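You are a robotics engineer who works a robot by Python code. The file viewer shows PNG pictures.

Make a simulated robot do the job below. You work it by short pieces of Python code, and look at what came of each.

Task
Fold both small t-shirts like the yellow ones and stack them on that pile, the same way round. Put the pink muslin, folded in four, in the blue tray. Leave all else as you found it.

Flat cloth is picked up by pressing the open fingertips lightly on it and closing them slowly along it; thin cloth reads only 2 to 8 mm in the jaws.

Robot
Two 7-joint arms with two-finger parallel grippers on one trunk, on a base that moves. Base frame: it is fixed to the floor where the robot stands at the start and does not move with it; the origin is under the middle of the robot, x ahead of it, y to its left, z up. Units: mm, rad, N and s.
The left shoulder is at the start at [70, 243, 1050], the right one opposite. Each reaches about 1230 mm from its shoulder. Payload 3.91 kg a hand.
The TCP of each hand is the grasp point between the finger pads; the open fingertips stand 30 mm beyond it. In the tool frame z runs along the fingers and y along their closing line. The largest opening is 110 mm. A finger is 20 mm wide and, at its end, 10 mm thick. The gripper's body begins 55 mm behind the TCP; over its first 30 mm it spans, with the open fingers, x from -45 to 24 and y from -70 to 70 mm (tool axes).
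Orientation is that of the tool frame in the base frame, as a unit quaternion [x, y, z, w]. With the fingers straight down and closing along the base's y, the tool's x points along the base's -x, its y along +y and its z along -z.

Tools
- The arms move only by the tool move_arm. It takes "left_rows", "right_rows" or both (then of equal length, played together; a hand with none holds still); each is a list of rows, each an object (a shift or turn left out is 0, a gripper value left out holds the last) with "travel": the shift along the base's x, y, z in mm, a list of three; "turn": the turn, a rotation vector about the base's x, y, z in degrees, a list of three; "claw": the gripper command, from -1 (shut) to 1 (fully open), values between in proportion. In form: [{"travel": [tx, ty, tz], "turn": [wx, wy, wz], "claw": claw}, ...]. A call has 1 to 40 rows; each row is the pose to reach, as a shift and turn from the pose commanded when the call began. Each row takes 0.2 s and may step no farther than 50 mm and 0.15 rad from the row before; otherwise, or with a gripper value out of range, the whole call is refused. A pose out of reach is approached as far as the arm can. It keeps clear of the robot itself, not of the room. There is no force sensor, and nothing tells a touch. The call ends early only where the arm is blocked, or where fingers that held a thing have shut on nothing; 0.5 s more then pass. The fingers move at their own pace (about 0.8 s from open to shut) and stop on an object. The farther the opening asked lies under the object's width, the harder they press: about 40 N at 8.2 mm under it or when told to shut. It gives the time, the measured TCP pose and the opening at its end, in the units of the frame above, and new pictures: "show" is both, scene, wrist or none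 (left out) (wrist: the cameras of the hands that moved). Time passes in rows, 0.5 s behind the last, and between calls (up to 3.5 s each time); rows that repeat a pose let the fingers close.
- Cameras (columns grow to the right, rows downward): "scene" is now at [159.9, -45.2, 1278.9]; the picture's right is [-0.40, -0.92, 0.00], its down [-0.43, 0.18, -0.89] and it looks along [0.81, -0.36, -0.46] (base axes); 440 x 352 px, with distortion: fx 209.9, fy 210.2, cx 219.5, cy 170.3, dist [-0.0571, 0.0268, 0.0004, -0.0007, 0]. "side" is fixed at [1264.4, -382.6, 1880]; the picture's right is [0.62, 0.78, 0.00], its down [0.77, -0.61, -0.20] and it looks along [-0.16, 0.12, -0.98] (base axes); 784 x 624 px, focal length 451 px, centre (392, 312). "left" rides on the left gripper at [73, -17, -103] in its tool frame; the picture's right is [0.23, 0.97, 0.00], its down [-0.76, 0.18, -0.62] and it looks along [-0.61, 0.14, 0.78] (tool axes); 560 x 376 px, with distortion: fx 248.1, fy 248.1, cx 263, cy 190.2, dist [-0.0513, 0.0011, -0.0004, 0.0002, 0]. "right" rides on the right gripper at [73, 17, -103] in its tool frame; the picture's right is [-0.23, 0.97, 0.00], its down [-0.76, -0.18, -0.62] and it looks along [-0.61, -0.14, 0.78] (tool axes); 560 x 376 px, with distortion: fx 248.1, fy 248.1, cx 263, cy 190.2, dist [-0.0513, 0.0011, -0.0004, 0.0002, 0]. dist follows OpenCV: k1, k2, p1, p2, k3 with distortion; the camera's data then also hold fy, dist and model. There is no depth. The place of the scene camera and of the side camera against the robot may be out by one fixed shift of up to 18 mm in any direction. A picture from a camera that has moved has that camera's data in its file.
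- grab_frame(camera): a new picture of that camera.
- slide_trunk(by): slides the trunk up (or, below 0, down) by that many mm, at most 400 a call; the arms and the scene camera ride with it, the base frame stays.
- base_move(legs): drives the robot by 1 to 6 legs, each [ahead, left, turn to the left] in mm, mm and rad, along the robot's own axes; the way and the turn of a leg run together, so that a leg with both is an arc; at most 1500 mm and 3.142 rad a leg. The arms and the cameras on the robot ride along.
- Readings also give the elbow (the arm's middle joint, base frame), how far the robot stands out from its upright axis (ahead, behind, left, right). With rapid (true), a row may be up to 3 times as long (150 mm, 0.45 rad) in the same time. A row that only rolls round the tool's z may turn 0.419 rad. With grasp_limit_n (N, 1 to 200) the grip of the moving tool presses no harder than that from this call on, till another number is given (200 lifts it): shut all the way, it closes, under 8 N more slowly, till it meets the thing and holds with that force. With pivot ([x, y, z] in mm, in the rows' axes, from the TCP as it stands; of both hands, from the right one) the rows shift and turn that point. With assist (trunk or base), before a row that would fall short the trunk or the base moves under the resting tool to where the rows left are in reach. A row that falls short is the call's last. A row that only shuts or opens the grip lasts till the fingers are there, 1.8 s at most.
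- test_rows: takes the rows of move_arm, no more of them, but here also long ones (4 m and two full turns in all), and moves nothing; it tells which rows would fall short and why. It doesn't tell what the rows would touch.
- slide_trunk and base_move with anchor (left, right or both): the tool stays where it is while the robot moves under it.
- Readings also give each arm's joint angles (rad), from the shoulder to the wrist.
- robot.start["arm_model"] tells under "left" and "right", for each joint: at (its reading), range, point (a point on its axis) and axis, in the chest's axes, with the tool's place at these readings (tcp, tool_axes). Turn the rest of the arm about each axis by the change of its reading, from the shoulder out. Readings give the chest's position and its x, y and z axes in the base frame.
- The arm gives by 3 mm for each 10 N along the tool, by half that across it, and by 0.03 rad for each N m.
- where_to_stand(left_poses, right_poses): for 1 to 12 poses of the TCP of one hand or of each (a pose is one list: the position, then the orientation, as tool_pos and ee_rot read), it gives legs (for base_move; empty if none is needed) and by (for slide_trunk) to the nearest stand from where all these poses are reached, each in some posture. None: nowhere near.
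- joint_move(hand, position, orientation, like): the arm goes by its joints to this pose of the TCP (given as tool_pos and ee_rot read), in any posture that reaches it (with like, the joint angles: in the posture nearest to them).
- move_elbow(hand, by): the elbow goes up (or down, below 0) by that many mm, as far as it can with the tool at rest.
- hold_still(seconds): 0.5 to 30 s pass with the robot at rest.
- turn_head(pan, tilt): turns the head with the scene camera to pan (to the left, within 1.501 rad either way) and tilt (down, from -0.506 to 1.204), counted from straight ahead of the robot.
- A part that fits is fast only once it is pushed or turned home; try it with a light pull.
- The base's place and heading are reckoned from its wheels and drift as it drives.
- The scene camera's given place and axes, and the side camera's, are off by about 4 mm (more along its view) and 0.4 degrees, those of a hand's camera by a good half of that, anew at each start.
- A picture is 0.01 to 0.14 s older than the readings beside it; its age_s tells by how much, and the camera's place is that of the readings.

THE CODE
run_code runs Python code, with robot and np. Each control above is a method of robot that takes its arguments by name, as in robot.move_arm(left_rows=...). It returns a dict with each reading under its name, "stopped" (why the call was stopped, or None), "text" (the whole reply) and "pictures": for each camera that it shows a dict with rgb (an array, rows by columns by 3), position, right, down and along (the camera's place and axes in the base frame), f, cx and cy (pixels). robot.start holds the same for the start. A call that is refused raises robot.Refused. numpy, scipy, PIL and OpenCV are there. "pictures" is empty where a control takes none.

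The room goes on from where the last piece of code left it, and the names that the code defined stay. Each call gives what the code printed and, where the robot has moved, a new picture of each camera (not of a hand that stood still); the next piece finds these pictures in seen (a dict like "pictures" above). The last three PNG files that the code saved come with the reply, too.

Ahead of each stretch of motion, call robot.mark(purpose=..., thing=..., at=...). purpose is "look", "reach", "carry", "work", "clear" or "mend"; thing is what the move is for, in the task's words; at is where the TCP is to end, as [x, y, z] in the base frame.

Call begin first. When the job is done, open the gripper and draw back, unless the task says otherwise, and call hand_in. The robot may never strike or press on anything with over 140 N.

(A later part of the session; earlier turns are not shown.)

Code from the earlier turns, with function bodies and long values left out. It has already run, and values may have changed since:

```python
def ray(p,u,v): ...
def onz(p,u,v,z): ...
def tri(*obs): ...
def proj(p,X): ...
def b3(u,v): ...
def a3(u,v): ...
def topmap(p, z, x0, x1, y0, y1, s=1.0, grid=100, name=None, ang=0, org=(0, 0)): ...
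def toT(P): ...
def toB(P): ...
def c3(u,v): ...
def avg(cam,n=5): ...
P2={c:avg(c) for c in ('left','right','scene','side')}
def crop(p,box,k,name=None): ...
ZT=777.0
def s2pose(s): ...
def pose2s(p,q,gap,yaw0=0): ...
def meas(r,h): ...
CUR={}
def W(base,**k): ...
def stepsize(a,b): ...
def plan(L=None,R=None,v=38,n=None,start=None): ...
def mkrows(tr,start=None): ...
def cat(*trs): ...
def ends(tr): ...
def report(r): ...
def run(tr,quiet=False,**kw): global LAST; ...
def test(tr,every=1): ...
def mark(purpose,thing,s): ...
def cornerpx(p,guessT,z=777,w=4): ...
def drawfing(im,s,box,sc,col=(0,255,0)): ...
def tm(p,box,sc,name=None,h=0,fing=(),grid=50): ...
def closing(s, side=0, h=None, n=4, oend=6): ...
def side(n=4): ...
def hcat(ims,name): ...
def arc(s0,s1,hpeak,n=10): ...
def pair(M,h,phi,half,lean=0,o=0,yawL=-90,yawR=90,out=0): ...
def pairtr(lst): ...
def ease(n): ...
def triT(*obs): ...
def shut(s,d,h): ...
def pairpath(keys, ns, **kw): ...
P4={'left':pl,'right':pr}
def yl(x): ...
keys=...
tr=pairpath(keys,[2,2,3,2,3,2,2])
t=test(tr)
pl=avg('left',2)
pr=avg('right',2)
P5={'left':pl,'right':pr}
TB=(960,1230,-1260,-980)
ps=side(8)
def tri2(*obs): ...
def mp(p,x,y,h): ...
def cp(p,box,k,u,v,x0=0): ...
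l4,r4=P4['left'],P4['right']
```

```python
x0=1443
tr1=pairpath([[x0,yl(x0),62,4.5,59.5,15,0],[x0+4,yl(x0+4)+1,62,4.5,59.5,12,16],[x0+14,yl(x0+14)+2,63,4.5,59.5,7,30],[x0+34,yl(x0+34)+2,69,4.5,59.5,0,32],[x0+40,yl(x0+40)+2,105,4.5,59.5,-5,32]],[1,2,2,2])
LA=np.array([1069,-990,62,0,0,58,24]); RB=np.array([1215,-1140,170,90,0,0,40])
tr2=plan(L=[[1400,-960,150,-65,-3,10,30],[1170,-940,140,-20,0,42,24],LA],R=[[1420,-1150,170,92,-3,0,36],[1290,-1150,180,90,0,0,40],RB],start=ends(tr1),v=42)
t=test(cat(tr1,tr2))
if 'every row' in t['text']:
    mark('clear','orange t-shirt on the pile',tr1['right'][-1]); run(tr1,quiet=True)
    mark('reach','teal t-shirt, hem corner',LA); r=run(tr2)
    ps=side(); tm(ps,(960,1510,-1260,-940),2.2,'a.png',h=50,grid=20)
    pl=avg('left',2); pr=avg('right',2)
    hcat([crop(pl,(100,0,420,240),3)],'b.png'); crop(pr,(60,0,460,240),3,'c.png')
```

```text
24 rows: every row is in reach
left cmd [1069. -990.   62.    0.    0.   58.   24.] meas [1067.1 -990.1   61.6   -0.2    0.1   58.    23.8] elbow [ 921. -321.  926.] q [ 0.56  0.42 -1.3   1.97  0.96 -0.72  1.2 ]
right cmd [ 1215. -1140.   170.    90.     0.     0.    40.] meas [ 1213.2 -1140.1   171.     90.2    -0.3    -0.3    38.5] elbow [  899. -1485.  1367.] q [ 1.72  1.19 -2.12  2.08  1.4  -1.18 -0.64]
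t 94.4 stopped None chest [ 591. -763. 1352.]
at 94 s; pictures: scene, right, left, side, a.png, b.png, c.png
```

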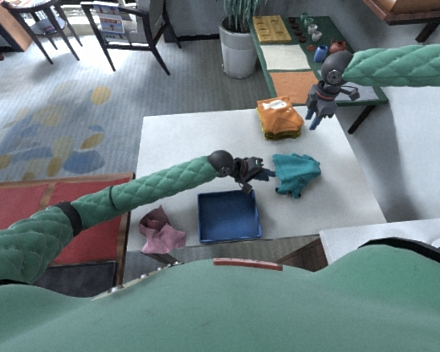

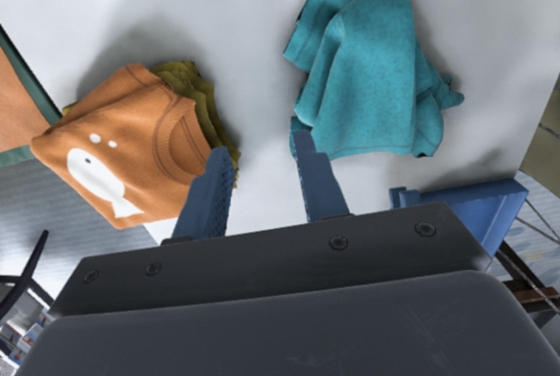

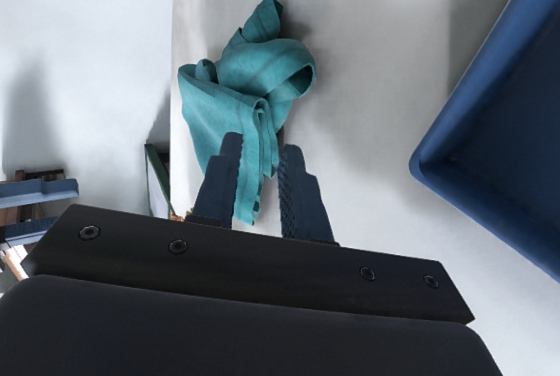

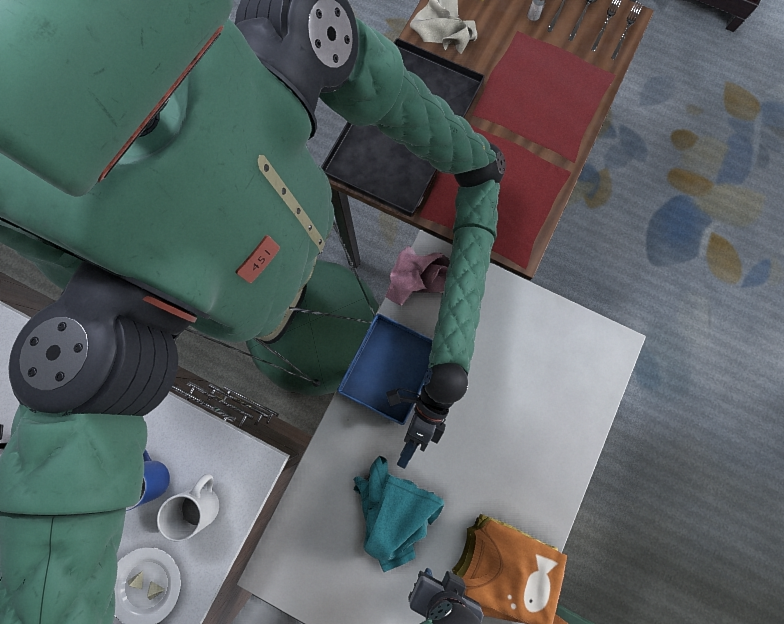

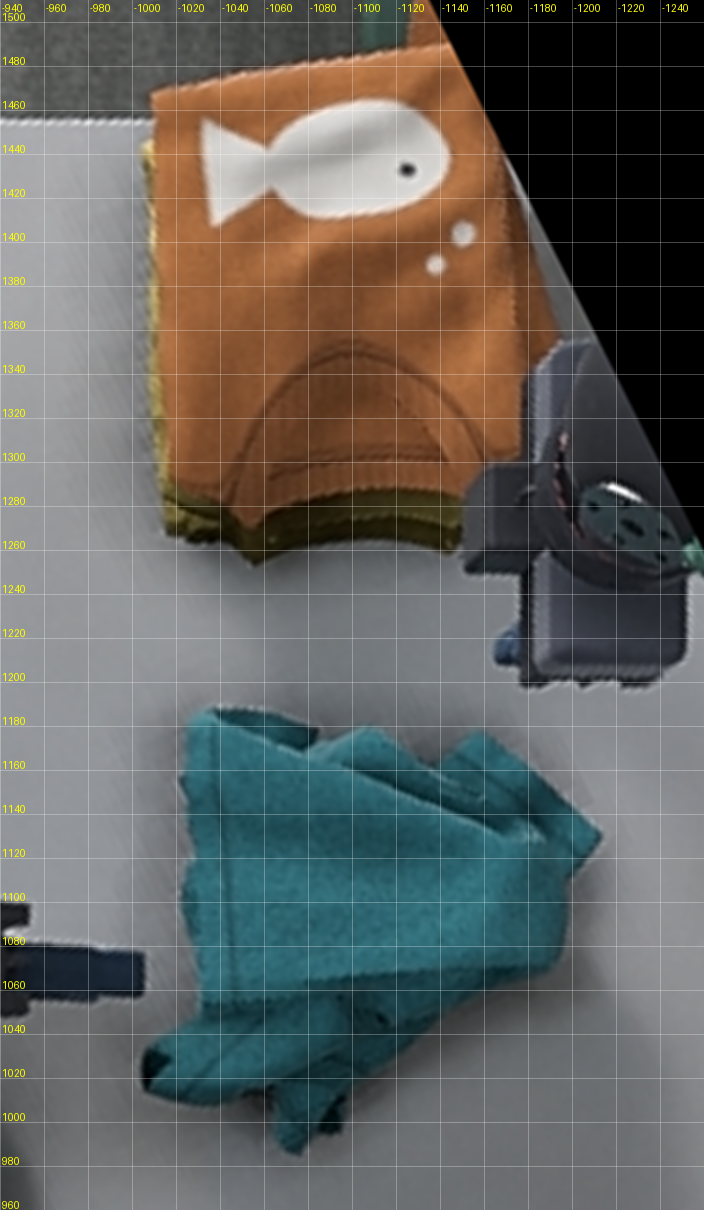

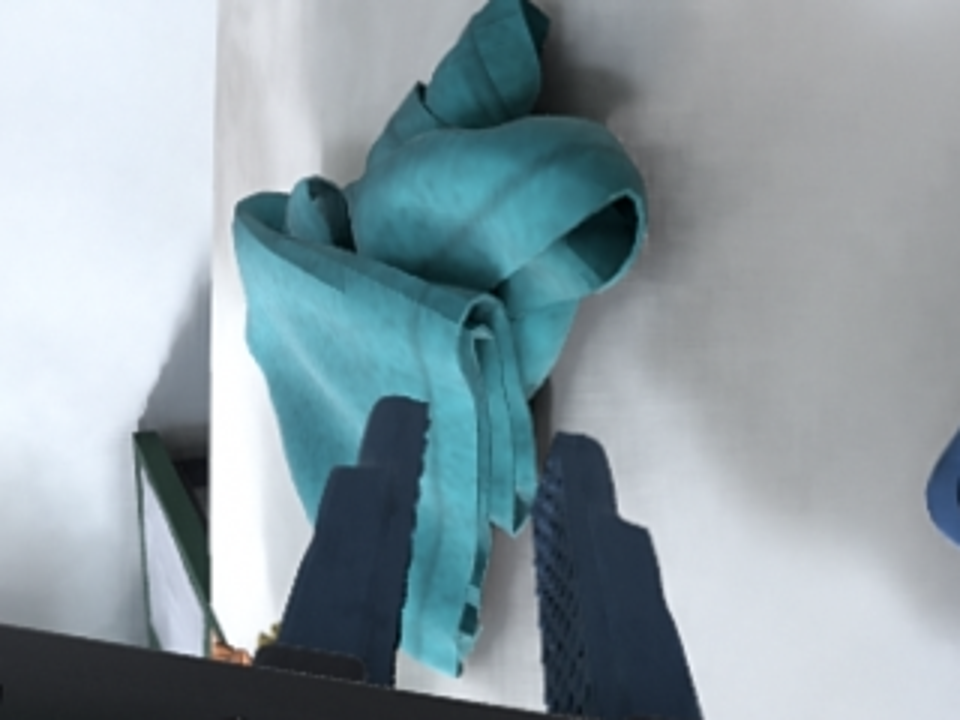

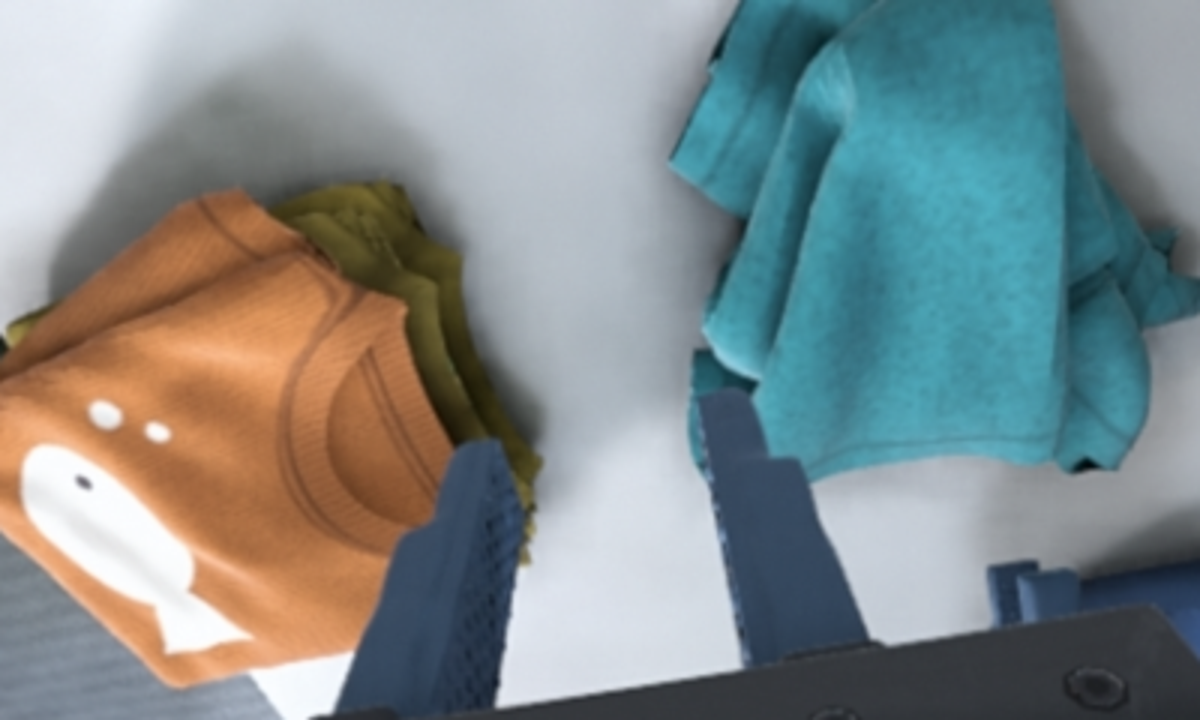

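```python
P6={'left':pl,'right':pr}
crop(pl,(230,80,310,235),7,'a.png')
crop(l4,(80,0,210,60),9,'b.png')
print(toT(pl['position'])-[0,0,ZT])
for nm,(u,v) in {'Atrue':(271.5,178),'mid':(275,160),'fold':(260,98),'topedge':(261,150),'loopend':(253,225)}.items():
    o,d=ray(pl,u,v); o=toT(o); d=toT(d); o[2]-=ZT
    print(nm,[(o+d*(y-o[1])/d[1]).round(0).tolist() for y in (-1020,-1030,-1040)])
print(tri2((pl,271.5,178),(l4,165.5,25.5)))
```

```text
[ 994.42 -886.74  146.4 ]
Atrue [[1119.0, -1020.0, 20.0], [1128.0, -1030.0, 10.0], [1138.0, -1040.0, 1.0]]
mid [[1099.0, -1020.0, 22.0], [1107.0, -1030.0, 13.0], [1115.0, -1040.0, 4.0]]
fold [[1047.0, -1020.0, 51.0], [1051.0, -1030.0, 44.0], [1055.0, -1040.0, 37.0]]
topedge [[1088.0, -1020.0, 40.0], [1095.0, -1030.0, 31.0], [1102.0, -1040.0, 23.0]]
loopend [[1179.0, -1020.0, 25.0], [1193.0, -1030.0, 16.0], [1207.0, -1040.0, 7.0]]
(array([ 1126.7, -1030.5,    11.5]), [1.6, 1.6])
at 94 s; pictures: a.png, b.png
```

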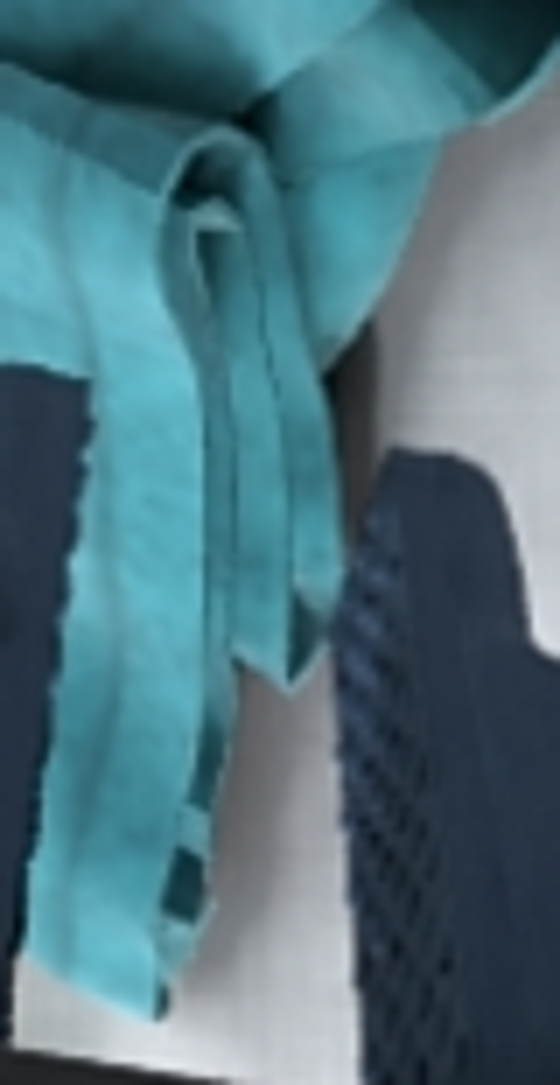

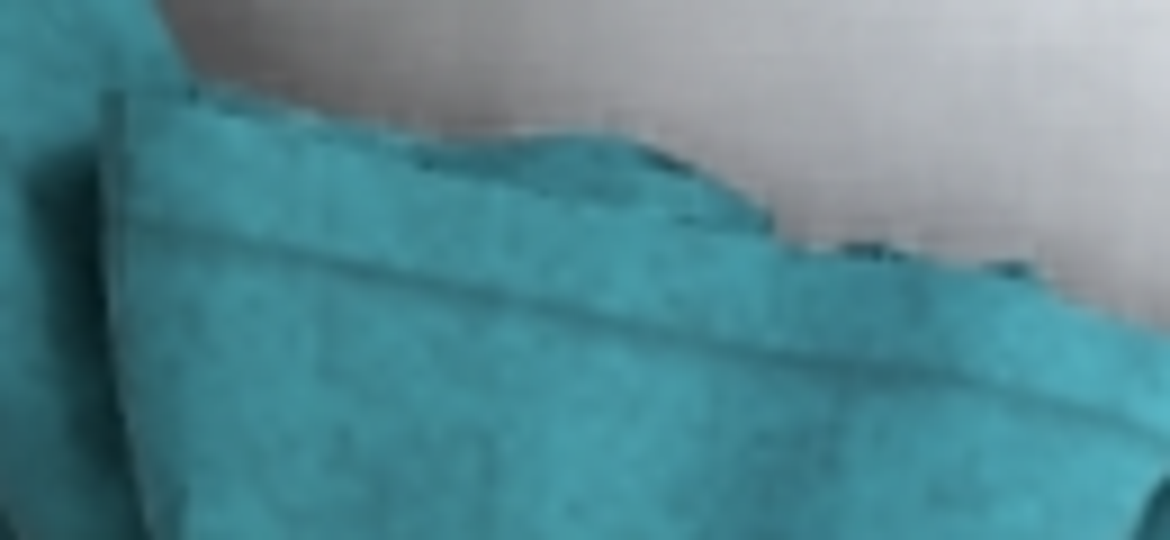

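```python
LA2=np.array([1063,-1049,40,0,0,53,40]); RB2=np.array([1184,-1076,2,90,0,0,30])
tr=plan(L=[W(LA2,y=-1005,h=48,ly=55),W(LA2,y=-1025,h=42),W(LA2,y=-1042),LA2],R=[W(RB2,x=1214,h=60,y=-1085),W(RB2,x=1210,h=17),W(RB2,x=1188,h=14),RB2],n=[3,2,2,2])
t=test(tr)
if 'every row' in t['text']:
    mark('reach','teal t-shirt, hem',LA2); r=run(tr)
    pl=avg('left',2); pr=avg('right',2)
    hcat([crop(pl,(160,20,380,250),3),crop(pr,(160,20,380,250),3)],'b.png')
```

```text
10 rows: every row is in reach
left cmd [ 1063. -1049.    40.     0.     0.    53.    40.] meas [ 1061.4 -1048.6    39.2    -0.2    -0.1    53.     39.2] elbow [ 932. -387.  908.] q [ 0.56  0.29 -1.32  1.89  0.84 -0.82  1.28]
right cmd [ 1184. -1076.     2.    90.     0.     0.    30.] meas [ 1182.5 -1075.4     5.8    90.2    -0.1    -0.3    30.2] elbow [  980. -1432.  1299.] q [ 1.47  1.   -2.18  2.    1.18 -0.97 -0.41]
t 96.9 stopped None chest [ 592. -762. 1351.]
at 97 s; pictures: scene, right, left, side, b.png
```

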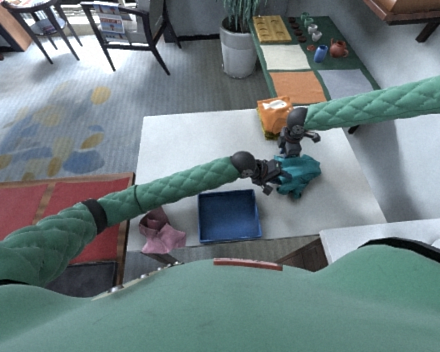

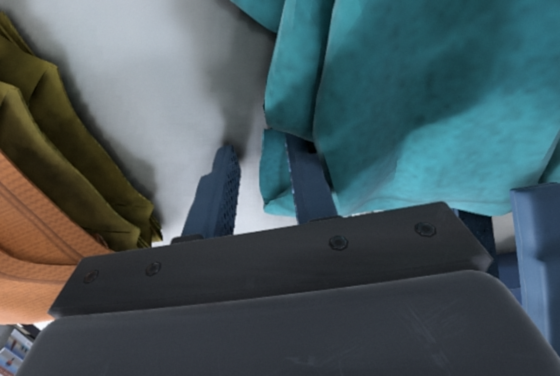

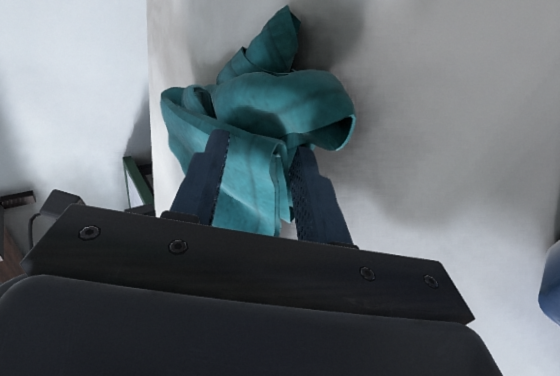

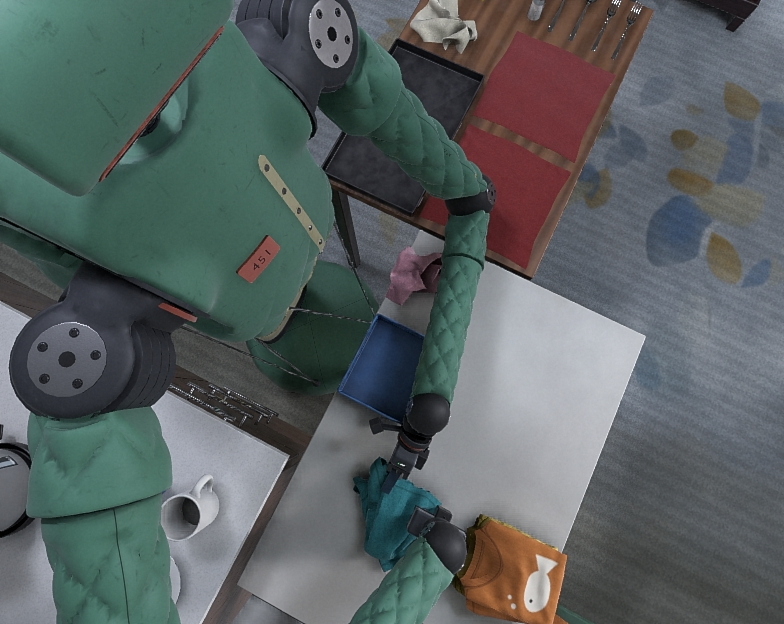

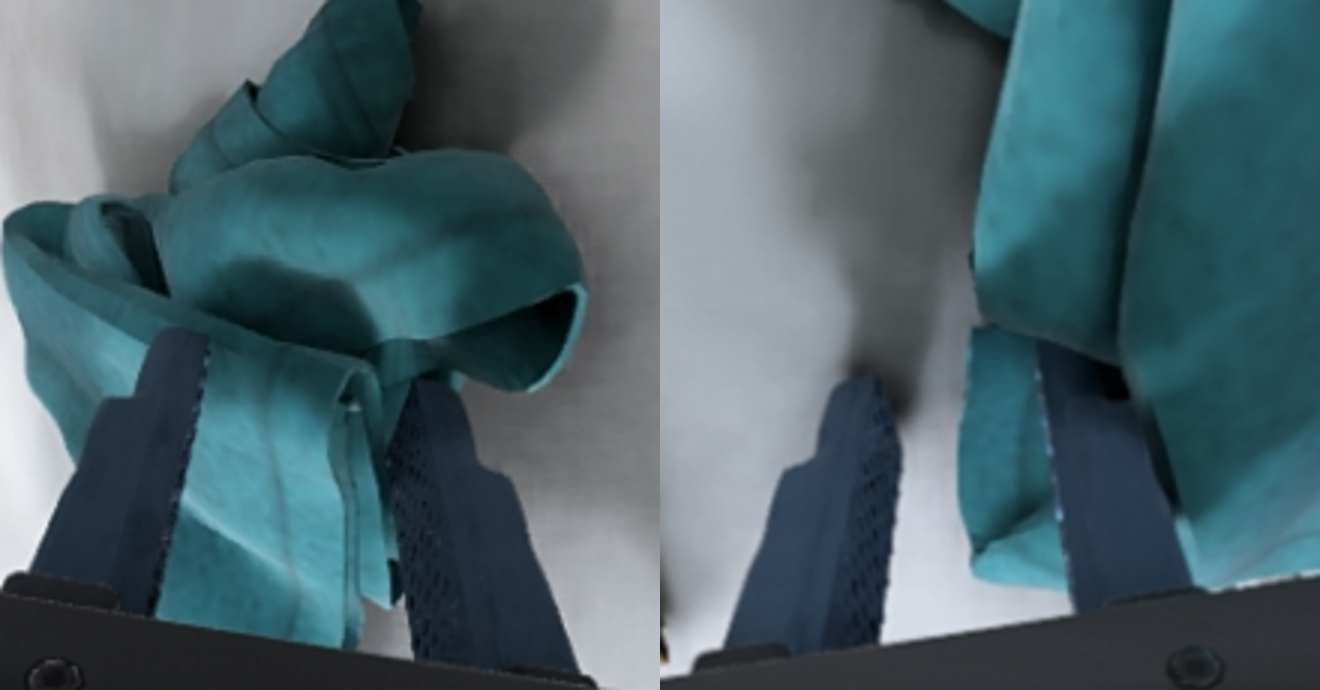

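```python
Lc,Rc=CUR['left'],CUR['right']
trL=np.array([W(Lc,dy=-3,dx=-2,o=32),W(Lc,dy=-4,dx=-2,o=22),W(Lc,dy=-4,dx=-2,o=0),W(Lc,dy=-4,dx=-2,o=0)])
trR=np.array([W(Rc,dx=-4,lx=7,h=0.5,o=23),W(Rc,dx=-8,lx=9,h=1,o=16),W(Rc,dx=-12,lx=9,h=1,o=0),W(Rc,dx=-12,lx=9,h=1,o=0)])
mark('work','pinch the hem of the teal t-shirt',trR[-1]); r=run({'left':trL,'right':trR})
if not r['stopped'] and min(r['left_finger_gap'],r['right_finger_gap'])>1.2:
    Lc,Rc=CUR['left'],CUR['right']
    tr=plan(L=[W(Lc,dy=8,h=75,ly=45),W(Lc,x=1035,y=-1010,h=140,ly=22)],R=[W(Rc,dx=14,dy=8,h=28,lx=6),W(Rc,x=1215,y=-1025,h=135,lx=0,yaw=125)],v=35)
    t=test(tr)
    mark('work','lift the teal t-shirt by its hem',tr['right'][-1]); r=run(tr)
pl=avg('left',2); pr=avg('right',2)
hcat([crop(pl,(130,0,400,250),3),crop(pr,(130,0,400,250),3)],'b.png')
crop(avg('scene'),(200,70,360,230),6,'a.png')
```

```text
left cmd [ 1061. -1053.    40.     0.     0.    53.     0.] meas [ 1059.2 -1052.9    39.1    -0.1     0.2    52.7     5. ] elbow [ 931. -392.  907.] q [ 0.56  0.28 -1.32  1.88  0.83 -0.82  1.29]
right cmd [ 1172. -1076.     1.    90.     9.     0.     0.] meas [ 1171.5 -1075.7     4.8    90.      8.8    -0.2     2.5] elbow [  991. -1423.  1298.] q [ 1.47  0.97 -2.17  1.95  1.37 -1.04 -0.53]
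t 98.1 stopped None chest [ 591. -763. 1351.]
10 rows: every row is in reach
left cmd [ 1035. -1010.   140.     0.     0.    22.     0.] meas [ 1033.5 -1010.5   139.8    -0.1     0.     21.9     5. ] elbow [1035. -446.  980.] q [ 0.8   0.18 -1.37  2.06  0.84 -1.53  1.64]
right cmd [ 1215. -1025.   135.   125.     0.     0.     0.] meas [ 1213.9 -1025.2   135.    125.      0.     -0.3     2.5] elbow [ 1000. -1420.  1364.] q [ 1.67  0.96 -2.14  2.09  1.36 -1.11 -1.  ]
t 101.2 stopped None chest [ 593. -763. 1351.]
at 101 s; pictures: scene, right, left, side, b.png, a.png
```

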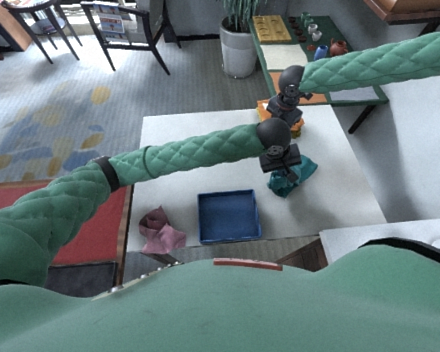

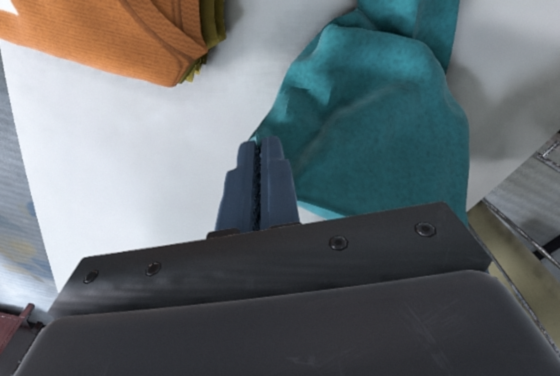

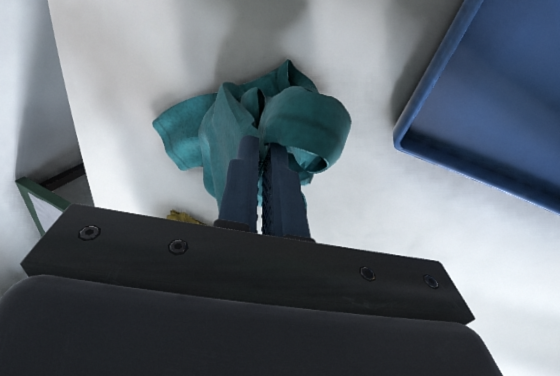

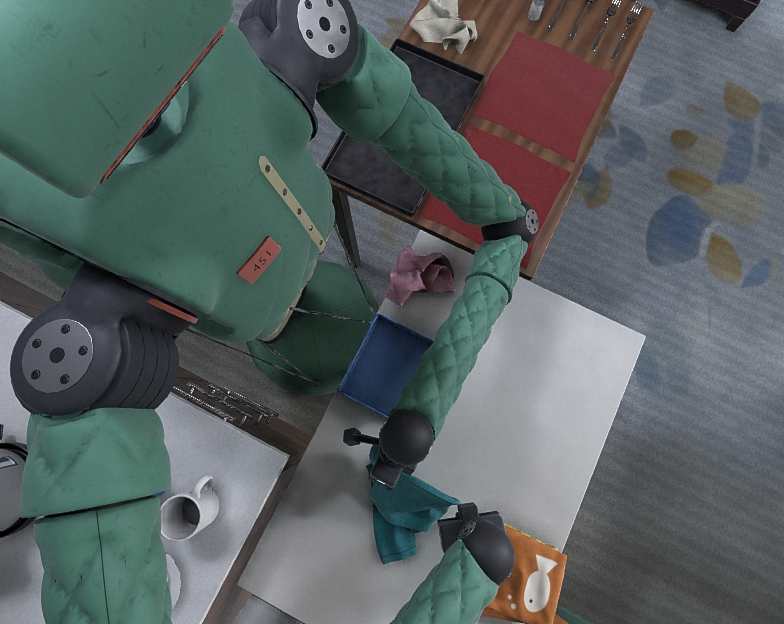

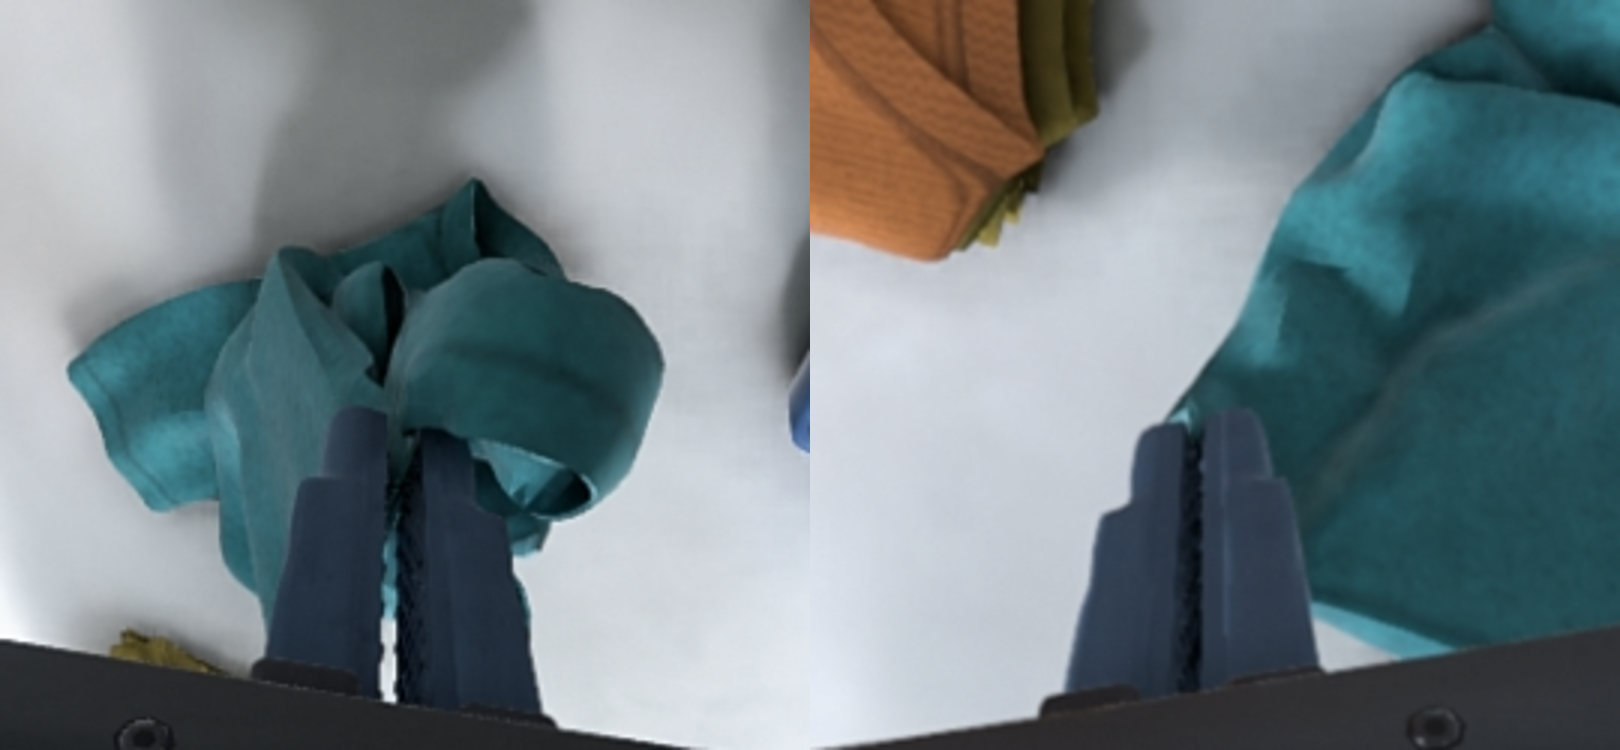

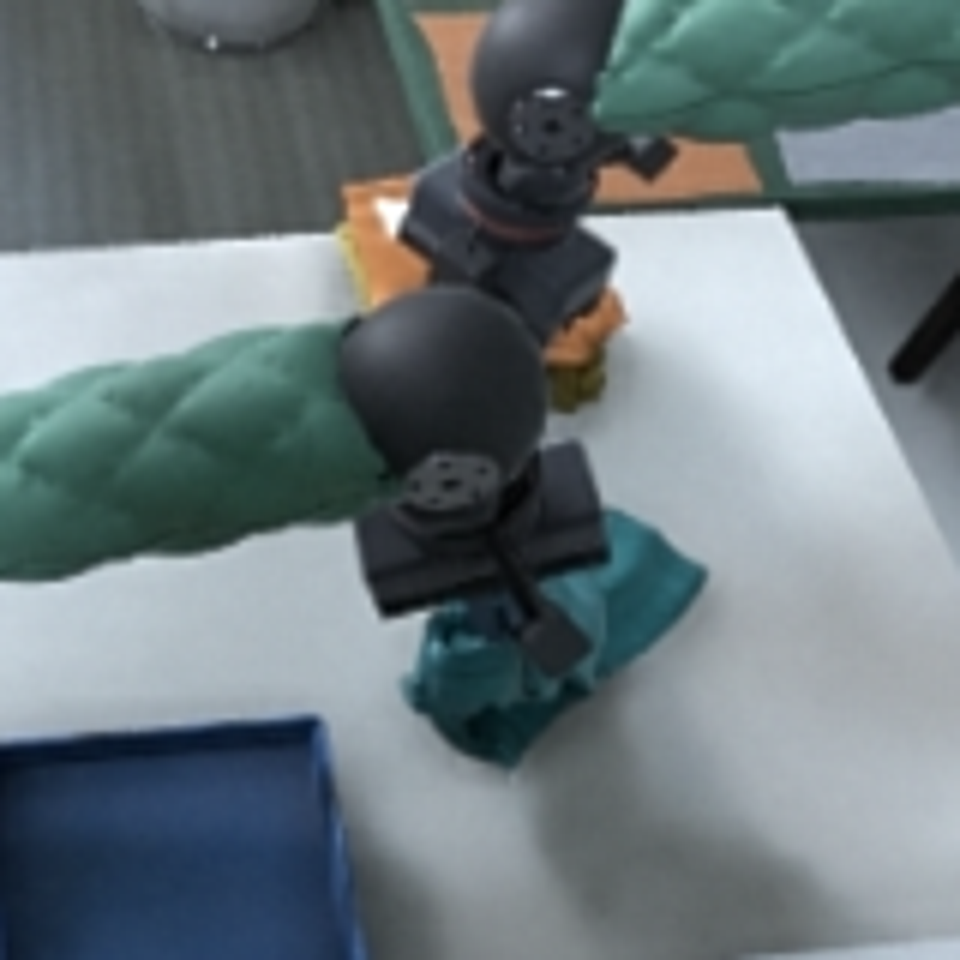

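```python
Lc,Rc=CUR['left'],CUR['right']
a1,b1=pair((1140,-1015),300,80,92); a2,b2=pair((1190,-960),450,45,94); a3,b3_=pair((1270,-760),470,0,95)
a1[5]=8; b1[3]=145; b2[3]=128
tr=plan(L=[a1,a2,a3],R=[b1,b2,b3_],v=40)
t=test(tr)
if 'every row' in t['text']:
    mark('work','lift the teal t-shirt so it unfolds',tr['right'][-1]); r=run(tr)
pl=avg('left',2); pr=avg('right',2)
hcat([crop(pl,(130,0,400,250),3),crop(pr,(130,0,400,250),3)],'b.png')
crop(avg('scene'),(110,0,310,200),5,'a.png')
```

```text
18 rows: every row is in reach
left cmd [1270. -665.  470.  -90.    0.    0.    0.] meas [1268.5 -664.9  470.   -90.    -0.4   -0.2    4.3] elbow [1090. -202. 1368.] q [ 1.59  0.66 -1.35  1.97  1.66 -1.78 -0.27]
right cmd [1270. -855.  470.   90.    0.    0.    0.] meas [1269.6 -855.3  470.4   90.    -0.    -0.4    2.5] elbow [ 1053. -1307.  1557.] q [ 2.09  0.68 -1.95  2.    1.91 -1.37 -0.35]
t 105.5 stopped None chest [ 595. -760. 1351.]
at 106 s; pictures: scene, right, left, side, b.png, a.png
```

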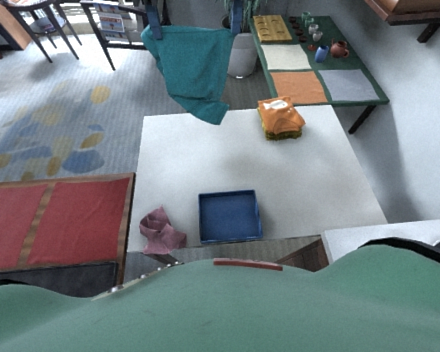

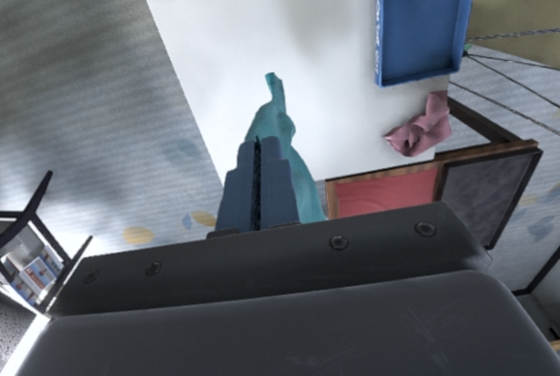

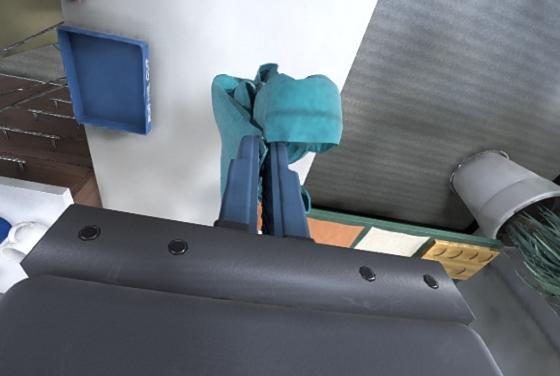

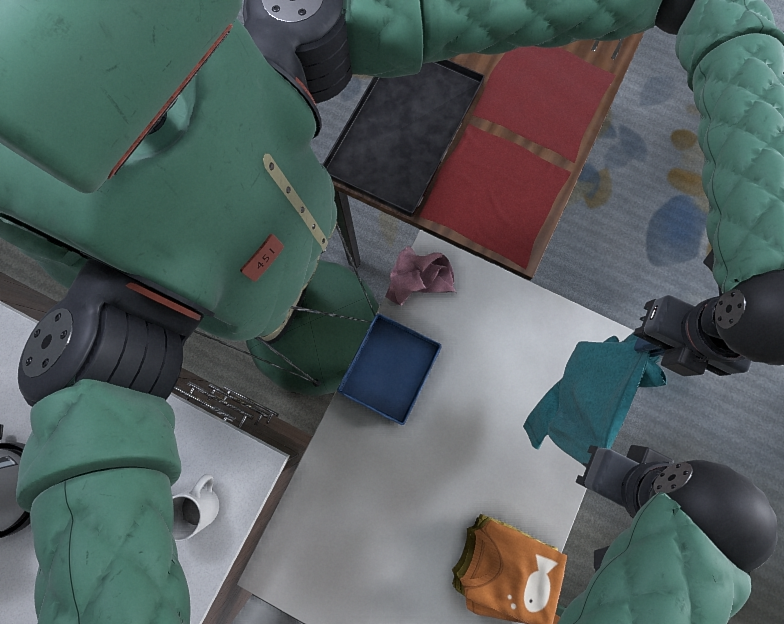

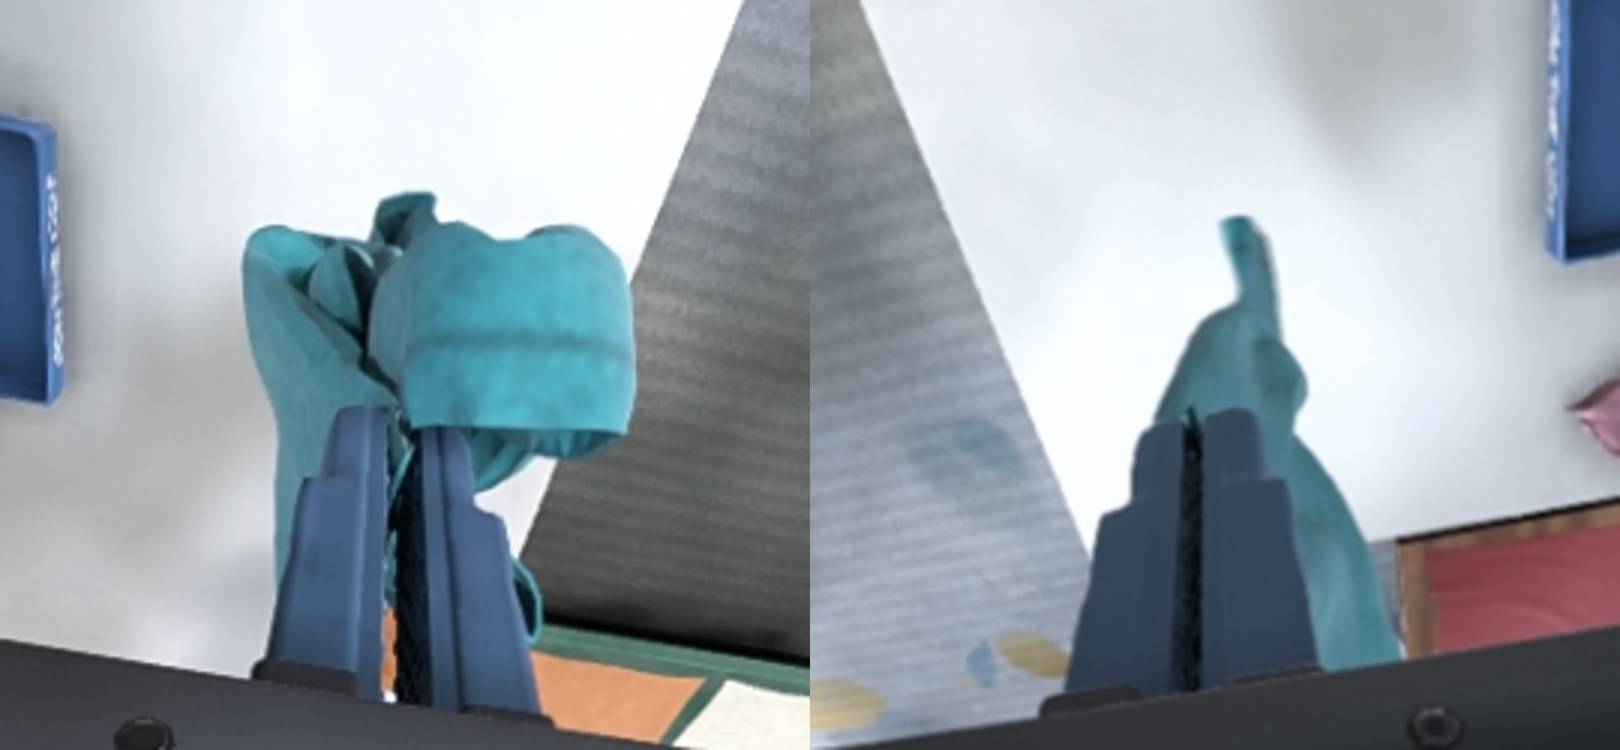

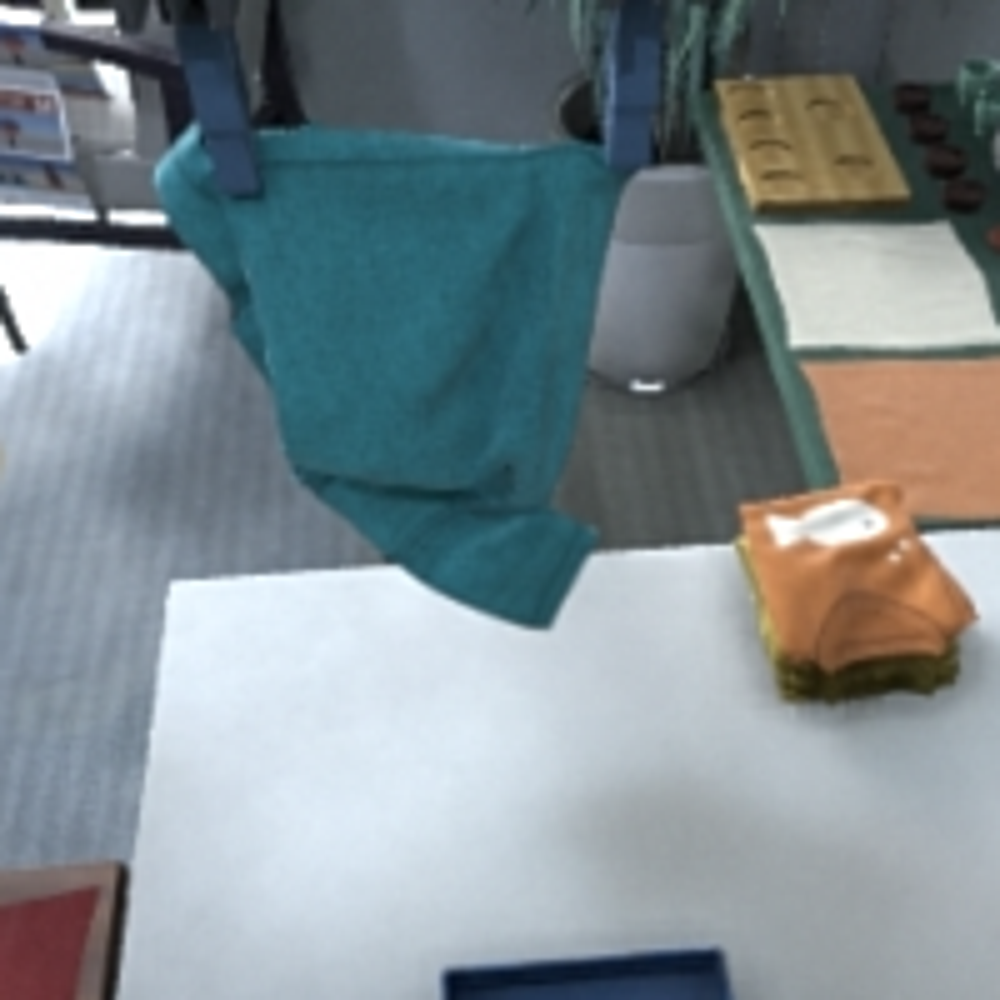

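```python
Lc,Rc=CUR['left'],CUR['right']
Ra=np.array([1250,-860,545,90,0,0,0]); La=np.array([1250,-745,400,-90,0,35,0])
tr1=plan(L=[La],R=[Ra],v=32)
tr2=plan(L=[W(La,o=50,dy=4),W(La,o=60,y=-640,h=385,ly=55)],R=[Ra,Ra],n=[2,4],start=ends(tr1))
t=test(cat(tr1,tr2))
if 'every row' in t['text']:
    mark('mend','teal t-shirt: free the caught sleeve',tr2['left'][-1]); r=run(cat(tr1,tr2))
pl=avg('left',2); pr=avg('right',2)
hcat([crop(pl,(60,0,460,260),2),crop(pr,(130,0,400,260),2)],'b.png')
crop(avg('scene'),(120,0,320,200),5,'a.png')
```

```text
12 rows: every row is in reach
left cmd [1250. -640.  385.  -90.    0.   55.   60.] meas [1248.7 -640.5  384.6  -90.    -0.    55.2   60.8] elbow [ 930.  -77. 1202.] q [ 1.04  0.98 -1.04  2.07  1.94 -0.99 -0.73]
right cmd [1250. -860.  545.   90.    0.    0.    0.] meas [1249.6 -860.4  544.5   90.    -0.    -0.2    2.5] elbow [ 1030. -1318.  1583.] q [ 2.16  0.71 -1.89  2.    2.   -1.46 -0.36]
t 111.3 stopped None chest [ 594. -758. 1351.]
at 112 s; pictures: scene, right, left, side, b.png, a.png
```

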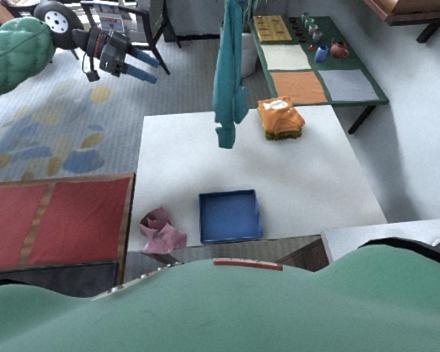

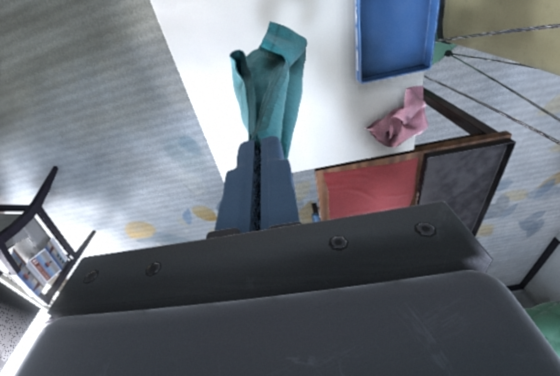

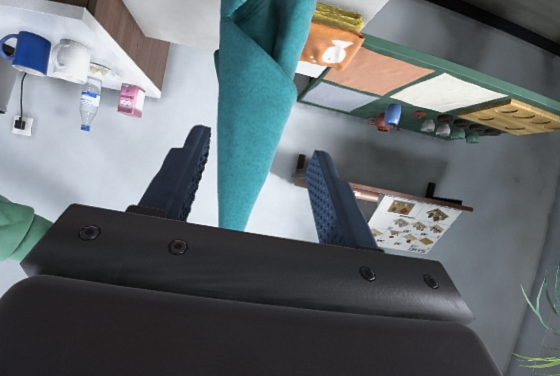

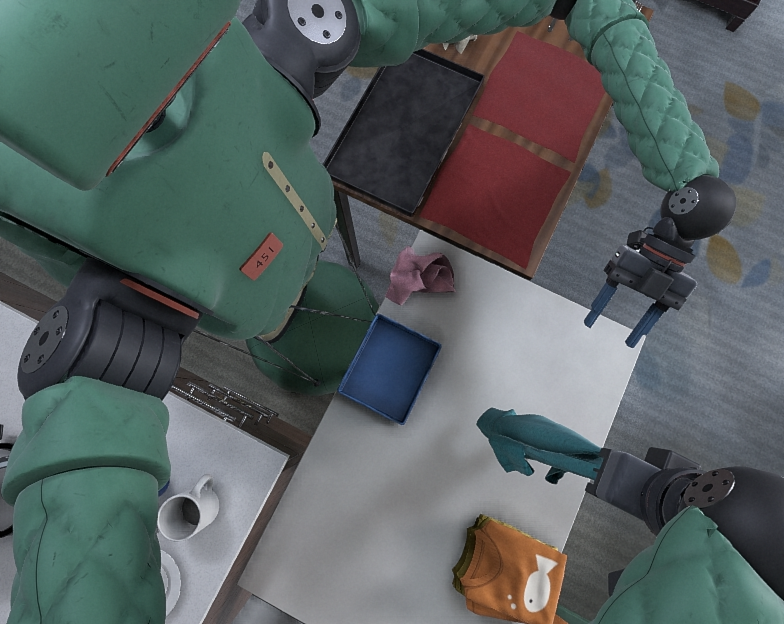

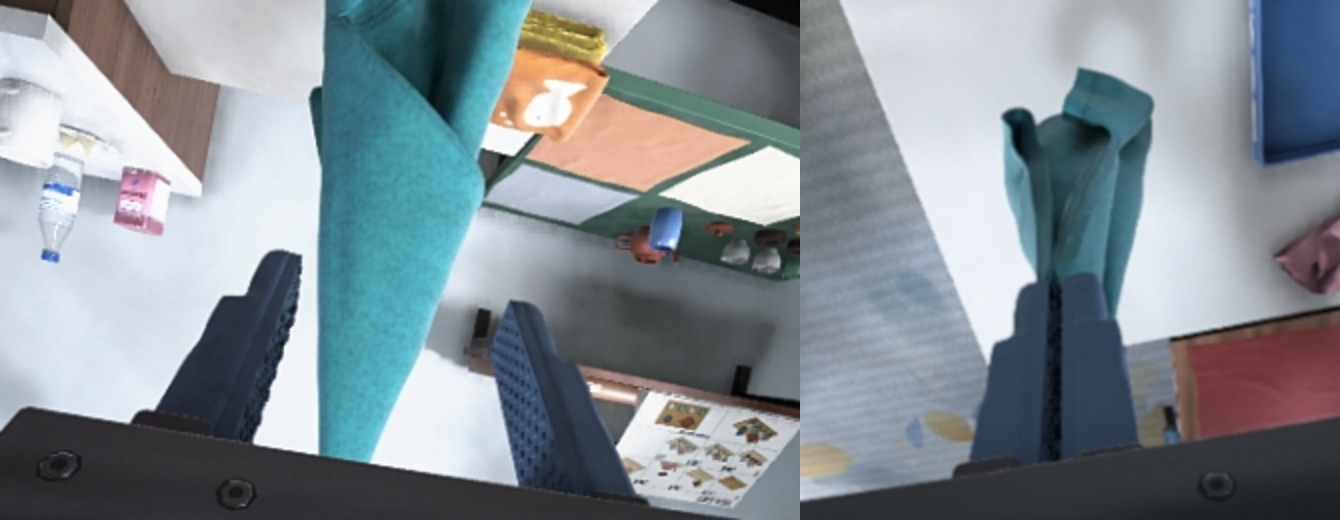

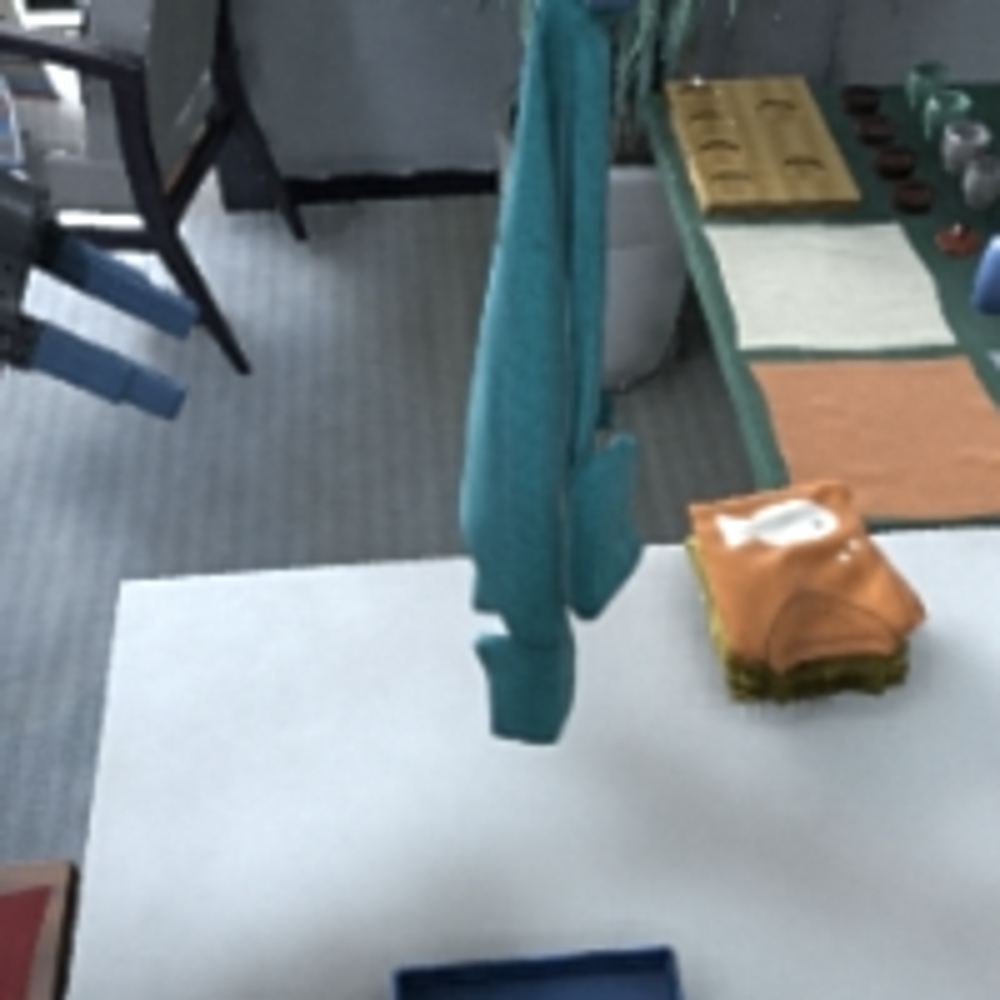

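```python
ps=side(4); sc7=avg('scene',4); pr=avg('right',3); pl=avg('left',3)
crop(ps,(465,395,615,505),8,'a.png')
hcat([crop(pr,(215,10,325,160),6),crop(sc7,(205,40,260,155),8)],'b.png')
print(tri2((pr,237.5,55),(ps,553,481)), tri2((pr,237.5,55),(sc7,241.6,82)))
```

```text
(array([1275.4, -884.3,  340.1]), [0.1, 0.1]) (array([1279.6, -878.6,  312.5]), [1.7, 1.7])
at 114 s; pictures: a.png, b.png
```

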